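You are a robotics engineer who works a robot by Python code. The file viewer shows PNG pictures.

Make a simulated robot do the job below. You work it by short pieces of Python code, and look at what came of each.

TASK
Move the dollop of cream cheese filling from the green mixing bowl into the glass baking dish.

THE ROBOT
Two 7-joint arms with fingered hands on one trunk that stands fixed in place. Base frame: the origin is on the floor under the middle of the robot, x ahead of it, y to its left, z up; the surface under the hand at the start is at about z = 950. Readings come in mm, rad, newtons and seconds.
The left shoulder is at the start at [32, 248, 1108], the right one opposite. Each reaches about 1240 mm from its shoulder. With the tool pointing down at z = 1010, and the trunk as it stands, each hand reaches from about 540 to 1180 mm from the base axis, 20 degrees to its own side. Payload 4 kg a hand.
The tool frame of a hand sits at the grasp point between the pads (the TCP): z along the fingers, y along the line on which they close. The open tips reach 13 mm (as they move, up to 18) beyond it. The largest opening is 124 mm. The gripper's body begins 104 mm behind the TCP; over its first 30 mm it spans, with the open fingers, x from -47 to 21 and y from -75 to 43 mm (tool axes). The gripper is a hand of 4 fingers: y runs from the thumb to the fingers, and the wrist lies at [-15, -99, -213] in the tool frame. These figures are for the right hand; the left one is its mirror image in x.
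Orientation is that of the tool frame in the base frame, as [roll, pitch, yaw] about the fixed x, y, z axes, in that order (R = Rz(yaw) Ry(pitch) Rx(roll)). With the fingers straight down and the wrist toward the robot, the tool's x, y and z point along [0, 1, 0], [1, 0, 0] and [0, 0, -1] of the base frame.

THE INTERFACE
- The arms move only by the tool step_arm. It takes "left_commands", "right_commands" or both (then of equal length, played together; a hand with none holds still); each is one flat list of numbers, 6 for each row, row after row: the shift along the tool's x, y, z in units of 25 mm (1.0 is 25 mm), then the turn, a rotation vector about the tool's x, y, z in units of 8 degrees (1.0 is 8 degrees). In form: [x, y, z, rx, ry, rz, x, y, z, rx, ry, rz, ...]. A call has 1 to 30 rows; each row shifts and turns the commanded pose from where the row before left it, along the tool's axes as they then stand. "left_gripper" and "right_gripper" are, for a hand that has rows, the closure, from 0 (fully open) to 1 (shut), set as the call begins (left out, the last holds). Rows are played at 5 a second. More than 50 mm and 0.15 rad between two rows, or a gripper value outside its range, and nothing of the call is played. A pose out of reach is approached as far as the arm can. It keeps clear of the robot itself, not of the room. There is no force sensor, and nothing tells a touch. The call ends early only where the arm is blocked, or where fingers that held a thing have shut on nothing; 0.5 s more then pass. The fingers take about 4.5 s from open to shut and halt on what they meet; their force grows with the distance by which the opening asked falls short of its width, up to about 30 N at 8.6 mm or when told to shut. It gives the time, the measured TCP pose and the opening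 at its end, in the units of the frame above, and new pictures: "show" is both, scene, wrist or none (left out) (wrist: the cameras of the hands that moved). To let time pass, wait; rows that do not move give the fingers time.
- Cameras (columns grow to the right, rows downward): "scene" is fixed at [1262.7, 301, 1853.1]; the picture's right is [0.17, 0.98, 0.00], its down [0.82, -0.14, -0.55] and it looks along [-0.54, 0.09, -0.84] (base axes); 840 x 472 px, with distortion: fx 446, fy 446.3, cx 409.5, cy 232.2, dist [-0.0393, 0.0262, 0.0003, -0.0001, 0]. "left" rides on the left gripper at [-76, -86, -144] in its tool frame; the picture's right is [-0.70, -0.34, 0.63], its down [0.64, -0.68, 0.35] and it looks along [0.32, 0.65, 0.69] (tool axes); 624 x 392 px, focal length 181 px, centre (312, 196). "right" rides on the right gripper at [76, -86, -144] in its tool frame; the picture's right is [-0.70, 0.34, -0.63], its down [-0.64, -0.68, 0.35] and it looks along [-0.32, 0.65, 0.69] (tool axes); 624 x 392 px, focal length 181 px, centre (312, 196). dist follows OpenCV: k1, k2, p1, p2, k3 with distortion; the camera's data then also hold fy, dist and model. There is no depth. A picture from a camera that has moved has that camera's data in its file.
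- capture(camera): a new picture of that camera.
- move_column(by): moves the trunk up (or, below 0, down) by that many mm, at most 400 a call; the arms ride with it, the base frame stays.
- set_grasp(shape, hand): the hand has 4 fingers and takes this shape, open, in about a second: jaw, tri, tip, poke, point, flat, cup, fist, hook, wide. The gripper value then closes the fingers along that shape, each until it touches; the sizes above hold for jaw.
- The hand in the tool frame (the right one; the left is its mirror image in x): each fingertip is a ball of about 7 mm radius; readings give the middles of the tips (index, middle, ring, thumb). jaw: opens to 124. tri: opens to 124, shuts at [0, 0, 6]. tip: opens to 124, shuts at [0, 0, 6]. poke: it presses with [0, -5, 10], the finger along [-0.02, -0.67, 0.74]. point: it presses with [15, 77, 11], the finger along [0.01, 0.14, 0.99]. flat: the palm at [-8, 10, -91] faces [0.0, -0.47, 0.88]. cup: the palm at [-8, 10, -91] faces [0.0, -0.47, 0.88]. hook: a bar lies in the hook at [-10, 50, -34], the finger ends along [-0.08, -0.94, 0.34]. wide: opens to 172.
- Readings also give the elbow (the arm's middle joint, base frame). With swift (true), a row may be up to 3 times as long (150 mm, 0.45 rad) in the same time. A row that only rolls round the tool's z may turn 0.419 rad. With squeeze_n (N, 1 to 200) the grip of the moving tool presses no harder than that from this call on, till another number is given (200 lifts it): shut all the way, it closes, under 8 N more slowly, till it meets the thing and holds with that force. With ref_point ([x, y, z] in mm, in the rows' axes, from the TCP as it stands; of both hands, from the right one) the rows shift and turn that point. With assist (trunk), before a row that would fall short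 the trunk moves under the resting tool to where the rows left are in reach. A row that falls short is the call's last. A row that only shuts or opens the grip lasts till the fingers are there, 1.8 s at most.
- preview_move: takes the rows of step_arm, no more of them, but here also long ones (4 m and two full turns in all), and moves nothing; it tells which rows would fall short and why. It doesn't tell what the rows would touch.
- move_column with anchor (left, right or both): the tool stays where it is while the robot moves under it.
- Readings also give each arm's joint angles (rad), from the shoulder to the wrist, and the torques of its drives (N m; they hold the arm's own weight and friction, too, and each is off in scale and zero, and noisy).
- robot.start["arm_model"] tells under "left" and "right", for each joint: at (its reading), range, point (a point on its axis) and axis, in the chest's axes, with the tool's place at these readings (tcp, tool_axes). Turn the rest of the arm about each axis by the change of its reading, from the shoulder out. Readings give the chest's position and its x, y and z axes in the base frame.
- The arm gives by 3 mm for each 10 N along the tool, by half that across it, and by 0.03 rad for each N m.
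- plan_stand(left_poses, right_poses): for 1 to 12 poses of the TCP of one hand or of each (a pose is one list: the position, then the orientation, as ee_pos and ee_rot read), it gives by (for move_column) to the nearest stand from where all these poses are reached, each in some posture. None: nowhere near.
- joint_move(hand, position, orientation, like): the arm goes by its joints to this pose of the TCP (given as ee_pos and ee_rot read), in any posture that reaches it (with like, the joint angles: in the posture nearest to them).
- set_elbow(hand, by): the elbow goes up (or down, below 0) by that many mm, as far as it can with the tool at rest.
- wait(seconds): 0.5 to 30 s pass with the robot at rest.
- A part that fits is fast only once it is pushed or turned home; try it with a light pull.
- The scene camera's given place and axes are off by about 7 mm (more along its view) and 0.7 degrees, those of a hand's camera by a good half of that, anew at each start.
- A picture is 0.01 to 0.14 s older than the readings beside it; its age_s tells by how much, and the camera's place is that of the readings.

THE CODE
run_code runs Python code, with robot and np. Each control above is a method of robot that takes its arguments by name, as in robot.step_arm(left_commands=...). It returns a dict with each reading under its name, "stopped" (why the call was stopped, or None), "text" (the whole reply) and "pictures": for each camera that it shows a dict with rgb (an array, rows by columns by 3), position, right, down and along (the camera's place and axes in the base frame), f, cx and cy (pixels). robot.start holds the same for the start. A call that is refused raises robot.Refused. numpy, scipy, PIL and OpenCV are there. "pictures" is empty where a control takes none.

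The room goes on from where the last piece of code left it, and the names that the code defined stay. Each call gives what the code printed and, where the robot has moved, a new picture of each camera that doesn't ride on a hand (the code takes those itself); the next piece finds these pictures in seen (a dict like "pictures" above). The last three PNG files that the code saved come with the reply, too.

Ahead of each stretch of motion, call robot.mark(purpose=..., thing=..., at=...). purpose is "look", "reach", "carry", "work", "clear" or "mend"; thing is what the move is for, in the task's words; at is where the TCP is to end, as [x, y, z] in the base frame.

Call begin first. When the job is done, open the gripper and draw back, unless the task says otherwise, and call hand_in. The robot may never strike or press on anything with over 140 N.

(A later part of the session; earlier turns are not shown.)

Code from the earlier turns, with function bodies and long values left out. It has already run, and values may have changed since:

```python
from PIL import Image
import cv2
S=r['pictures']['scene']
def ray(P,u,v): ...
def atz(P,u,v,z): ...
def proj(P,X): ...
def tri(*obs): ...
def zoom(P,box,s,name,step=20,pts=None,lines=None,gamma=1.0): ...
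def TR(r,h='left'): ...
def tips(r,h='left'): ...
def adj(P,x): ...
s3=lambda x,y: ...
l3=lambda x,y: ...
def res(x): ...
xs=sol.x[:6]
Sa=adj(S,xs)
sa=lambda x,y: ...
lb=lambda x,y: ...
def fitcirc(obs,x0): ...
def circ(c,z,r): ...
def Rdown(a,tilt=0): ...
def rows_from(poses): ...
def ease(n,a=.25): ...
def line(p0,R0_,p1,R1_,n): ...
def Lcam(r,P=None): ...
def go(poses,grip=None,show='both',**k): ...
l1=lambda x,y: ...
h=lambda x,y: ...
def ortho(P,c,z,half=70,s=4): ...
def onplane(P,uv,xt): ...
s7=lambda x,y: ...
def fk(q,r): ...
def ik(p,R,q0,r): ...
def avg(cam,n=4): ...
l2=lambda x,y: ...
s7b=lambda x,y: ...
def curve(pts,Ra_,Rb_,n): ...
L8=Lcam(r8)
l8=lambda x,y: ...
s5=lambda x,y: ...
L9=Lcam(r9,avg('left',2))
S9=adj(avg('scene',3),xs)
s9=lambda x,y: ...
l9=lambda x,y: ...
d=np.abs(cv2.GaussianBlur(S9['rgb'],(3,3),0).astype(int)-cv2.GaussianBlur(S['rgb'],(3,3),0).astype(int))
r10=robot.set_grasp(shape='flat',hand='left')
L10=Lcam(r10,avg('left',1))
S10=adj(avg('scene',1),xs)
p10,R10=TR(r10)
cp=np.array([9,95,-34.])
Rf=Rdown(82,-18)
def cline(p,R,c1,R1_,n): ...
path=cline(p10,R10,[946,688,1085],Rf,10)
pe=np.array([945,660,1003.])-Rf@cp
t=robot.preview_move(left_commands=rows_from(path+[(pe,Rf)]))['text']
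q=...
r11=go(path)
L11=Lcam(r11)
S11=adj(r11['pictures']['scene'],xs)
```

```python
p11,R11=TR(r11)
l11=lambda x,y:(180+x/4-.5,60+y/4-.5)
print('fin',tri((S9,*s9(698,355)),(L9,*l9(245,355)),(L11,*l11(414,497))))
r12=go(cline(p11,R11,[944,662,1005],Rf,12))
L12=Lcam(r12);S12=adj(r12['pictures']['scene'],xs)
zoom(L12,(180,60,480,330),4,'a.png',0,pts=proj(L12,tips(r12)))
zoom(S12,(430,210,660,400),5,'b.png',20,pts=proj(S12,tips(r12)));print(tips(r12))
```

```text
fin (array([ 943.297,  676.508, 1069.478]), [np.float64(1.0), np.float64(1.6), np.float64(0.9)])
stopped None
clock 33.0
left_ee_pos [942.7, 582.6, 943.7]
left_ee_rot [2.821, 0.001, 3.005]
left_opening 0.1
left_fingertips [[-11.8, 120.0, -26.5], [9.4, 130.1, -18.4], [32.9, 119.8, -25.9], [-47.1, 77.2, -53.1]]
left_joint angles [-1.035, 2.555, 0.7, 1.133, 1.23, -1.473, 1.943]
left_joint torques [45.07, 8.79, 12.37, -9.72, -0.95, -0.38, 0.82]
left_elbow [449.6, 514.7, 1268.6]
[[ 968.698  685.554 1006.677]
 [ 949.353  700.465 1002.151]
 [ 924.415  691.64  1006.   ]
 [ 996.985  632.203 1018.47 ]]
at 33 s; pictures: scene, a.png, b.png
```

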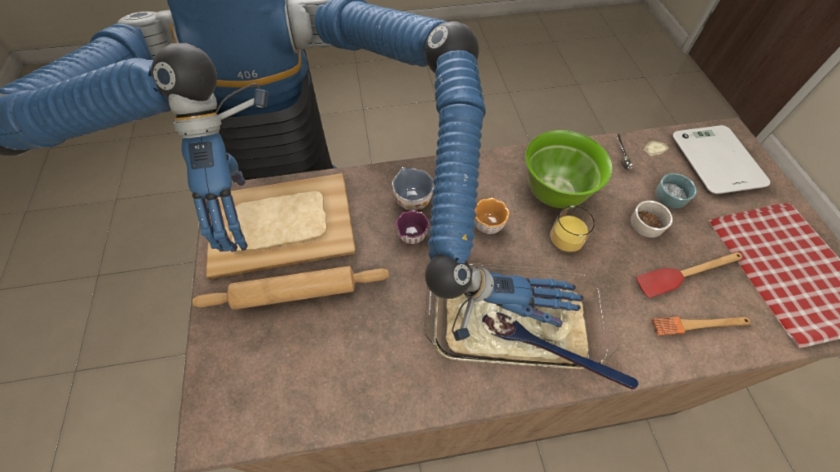

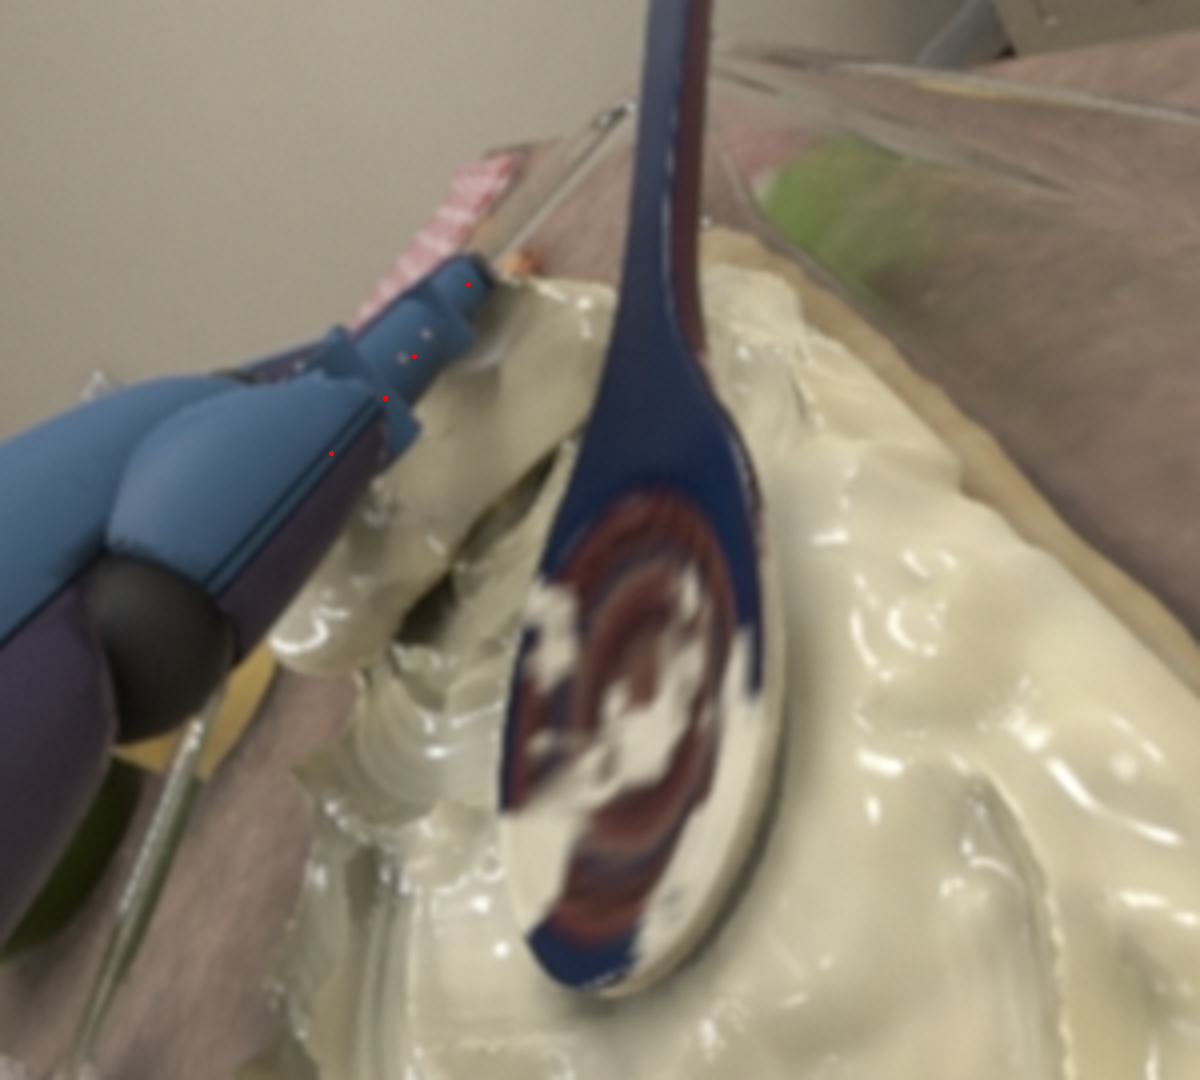

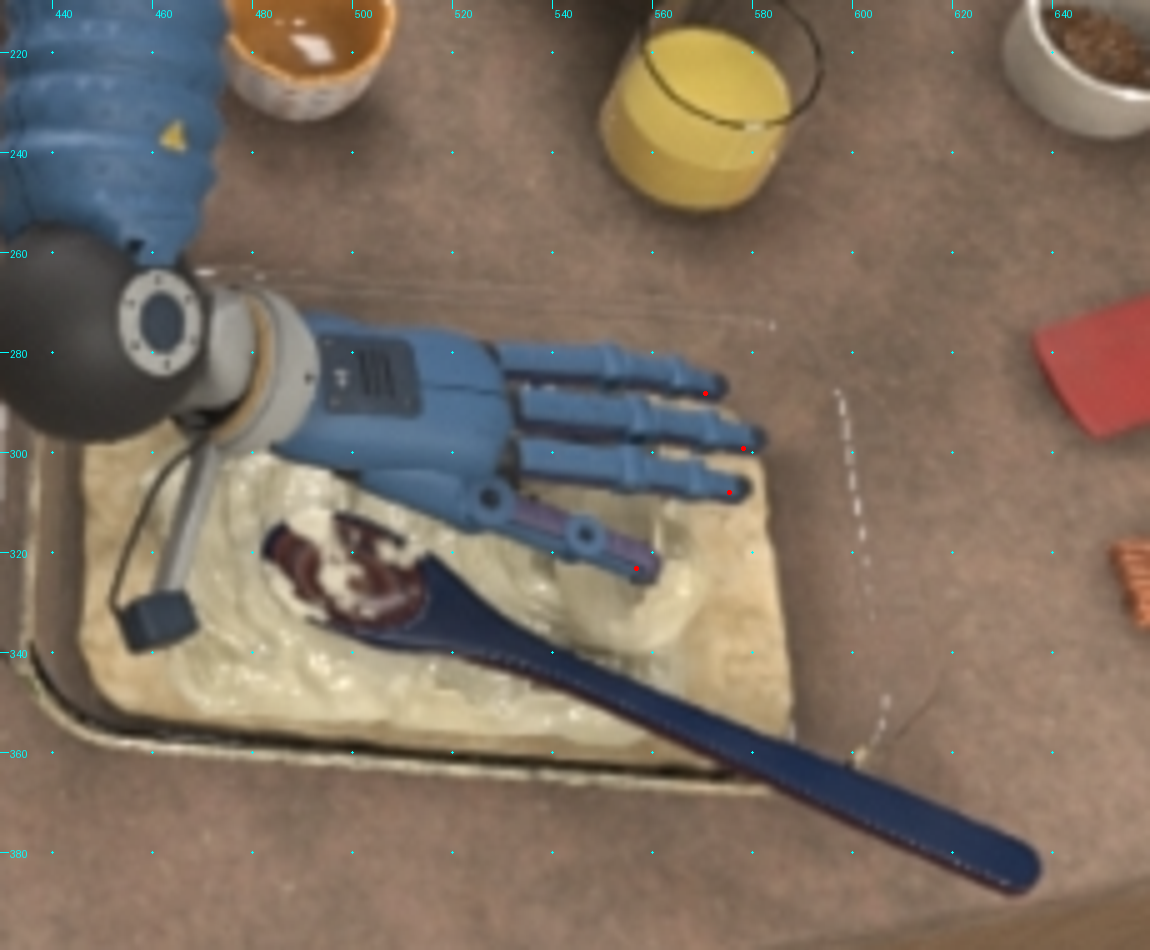

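```python
p12,R12=TR(r12)
end=p12+[-60,-10,170]
path=curve([p12,p12+[-1,-1,40],p12+[-10,-4,100],end],R12,Rf,13)
t=robot.preview_move(left_commands=rows_from(path))['text'];print(t)
assert t.startswith('every row')
robot.mark(purpose='clear',thing='dollop of cream cheese filling',at=[float(v) for v in end])
r13=go(path,grip=0.0)
L13=Lcam(r13,avg('left',2));S13=adj(avg('scene',3),xs)
zoom(L13,(0,0,624,392),2,'a.png',0)
zoom(S13,(490,240,630,380),8,'b.png',10)
c=proj(L13,[955,640,995])[0].astype(int);print(c)
zoom(L13,(c[0]-70,c[1]-70,c[0]+70,c[1]+70),8,'c.png',10)
```

```text
every row is in reach
left fingertips at the last pose, as now bent (base frame): [[908.0, 676.0, 1176.0], [888.0, 691.0, 1172.0], [864.0, 682.0, 1176.0], [936.0, 623.0, 1188.0]]
stopped None
clock 35.9
left_ee_pos [881.2, 573.4, 1113.0]
left_ee_rot [2.824, 0.001, 3.005]
left_opening 0.1
left_fingertips [[-12.3, 117.9, -27.0], [10.8, 130.6, -19.2], [32.9, 119.8, -25.9], [-47.1, 77.2, -53.1]]
left_joint angles [-0.777, 2.484, 0.717, 1.297, 1.253, -1.634, 1.845]
left_joint torques [42.05, 14.36, 14.77, -9.63, -1.4, -0.63, 0.77]
left_elbow [375.7, 546.2, 1354.6]
[397 209]
at 36 s; pictures: scene, a.png, b.png, c.png
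```

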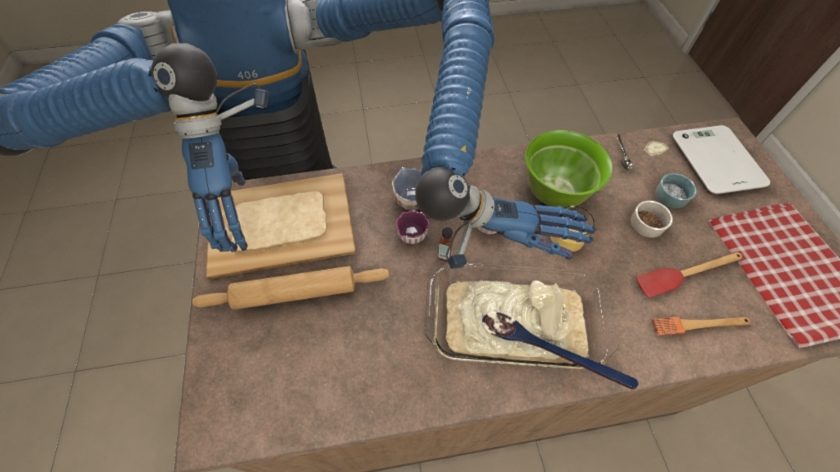

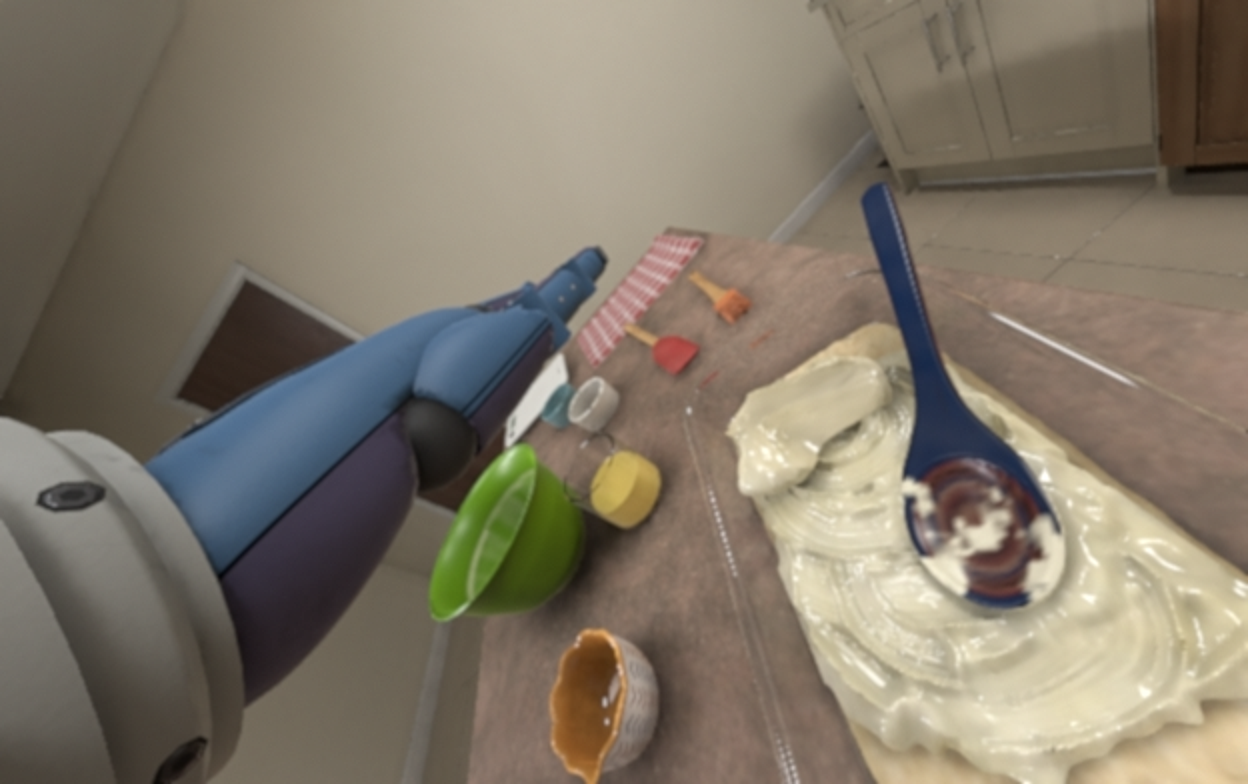

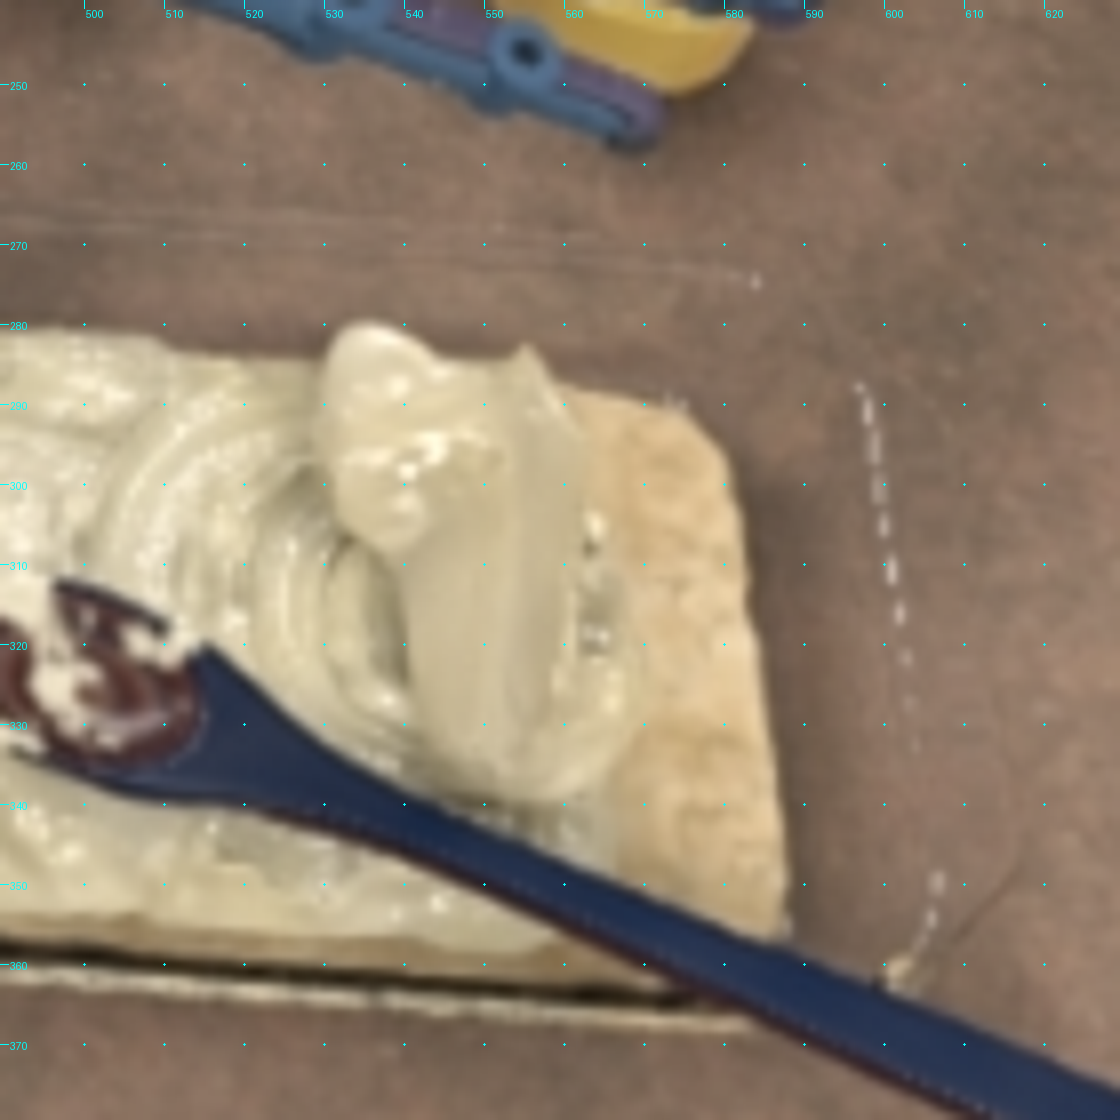

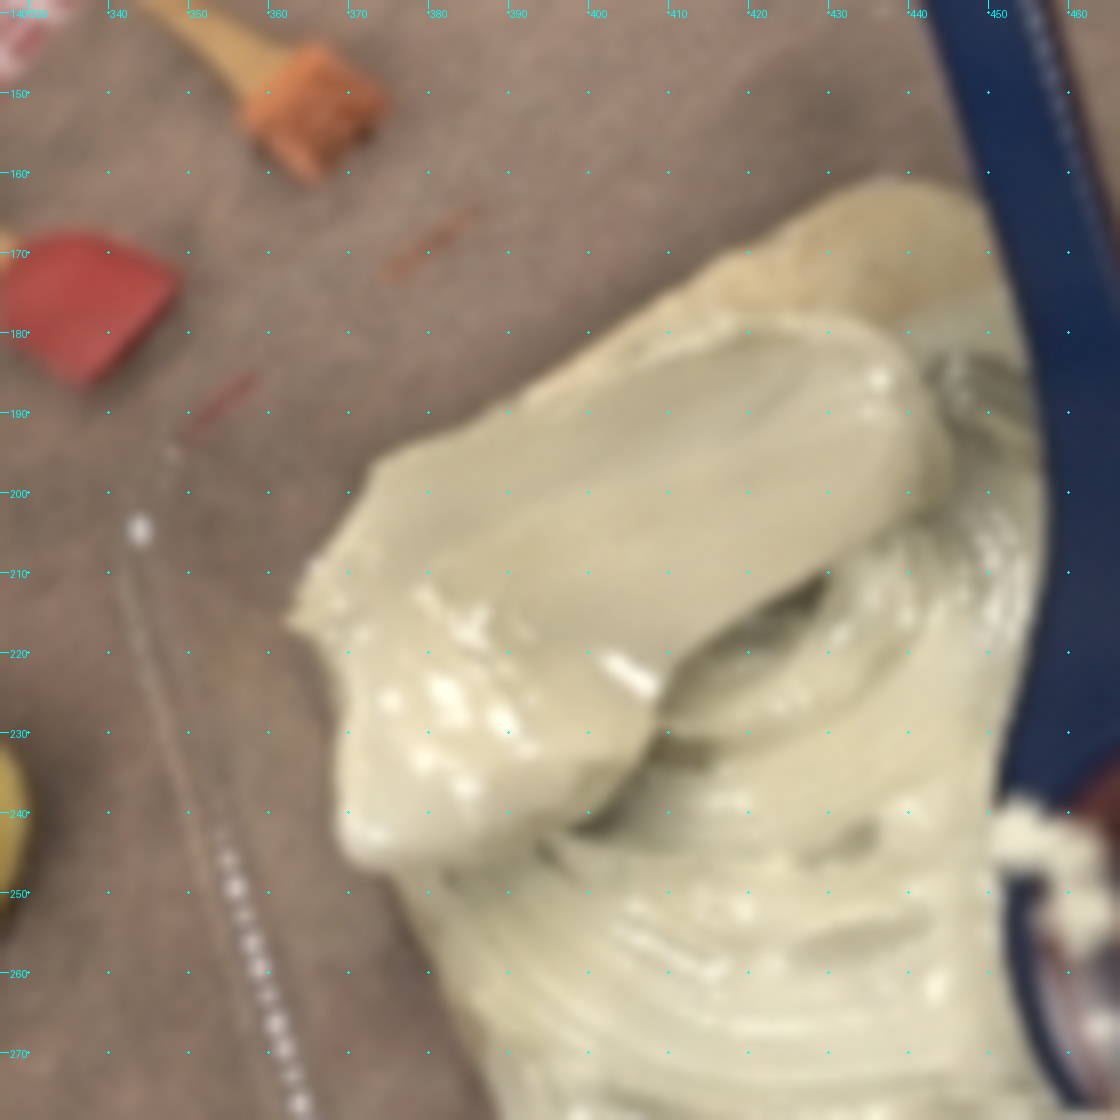

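```python
l13=lambda x,y:(327+x/8-.5,139+y/8-.5)
for n,a,b in [('top',(582,425),(378,465)),('fin3',(526,345),(288,622)),('lobeB',(355,325),(355,860)),('notch',(400,555),(660,705))]:
    print(n,tri((S13,*s9(*a)),(L13,*l13(*b))))
Sf=avg('scene',2)
d=np.abs(cv2.GaussianBlur(Sf['rgb'],(3,3),0).astype(int)-cv2.GaussianBlur(S['rgb'],(3,3),0).astype(int))
Image.fromarray(np.clip(d*4,0,255).astype(np.uint8)).resize((1260,708)).save('a.png')
zoom(S13,(515,120,625,215),8,'b.png',0,lines=[proj(Sa,circ([630.4,779.2],1068.4,100.3))])
```

```text
top (array([ 943.141,  658.346, 1031.14 ]), [np.float64(2.3), np.float64(2.3)])
fin3 (array([ 909.982,  660.799, 1013.561]), [np.float64(0.2), np.float64(0.2)])
lobeB (array([886.474, 627.415, 989.036]), [np.float64(0.6), np.float64(0.6)])
notch (array([946.873, 623.538, 971.388]), [np.float64(2.2), np.float64(2.2)])
at 36 s; pictures: a.png, b.png
```

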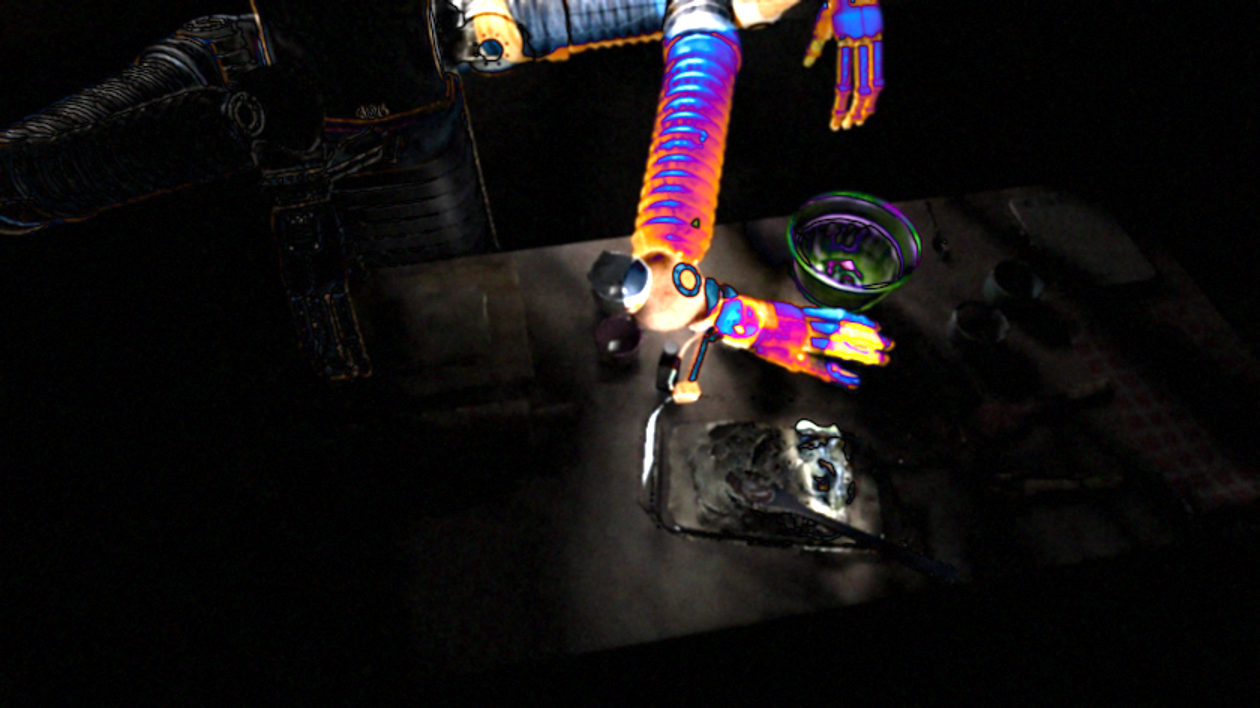

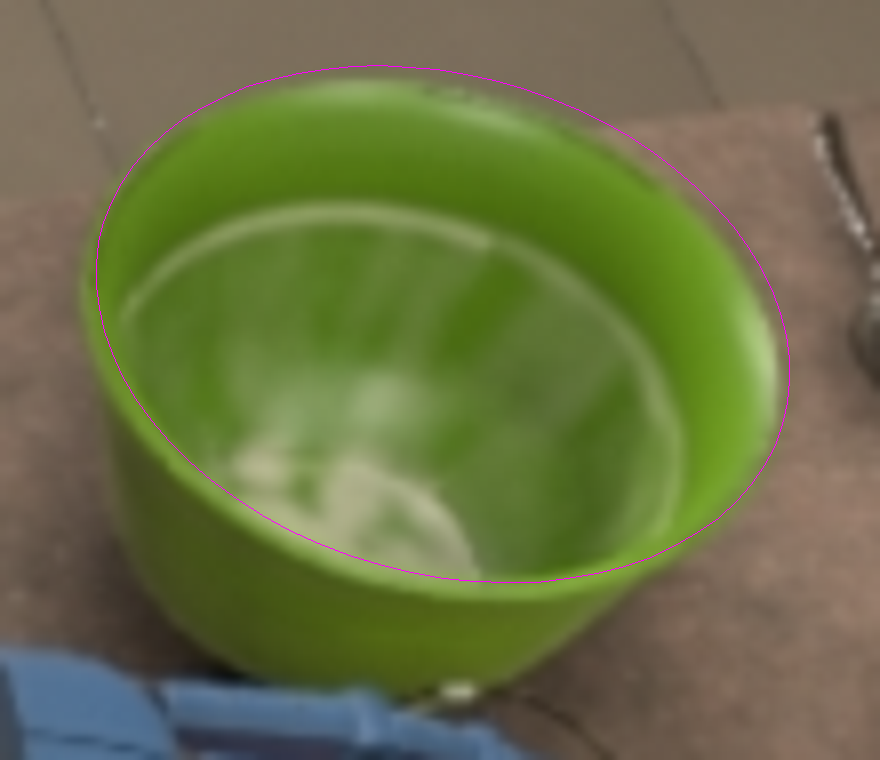

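Request:
hand_in()

```text
Handed in.
```

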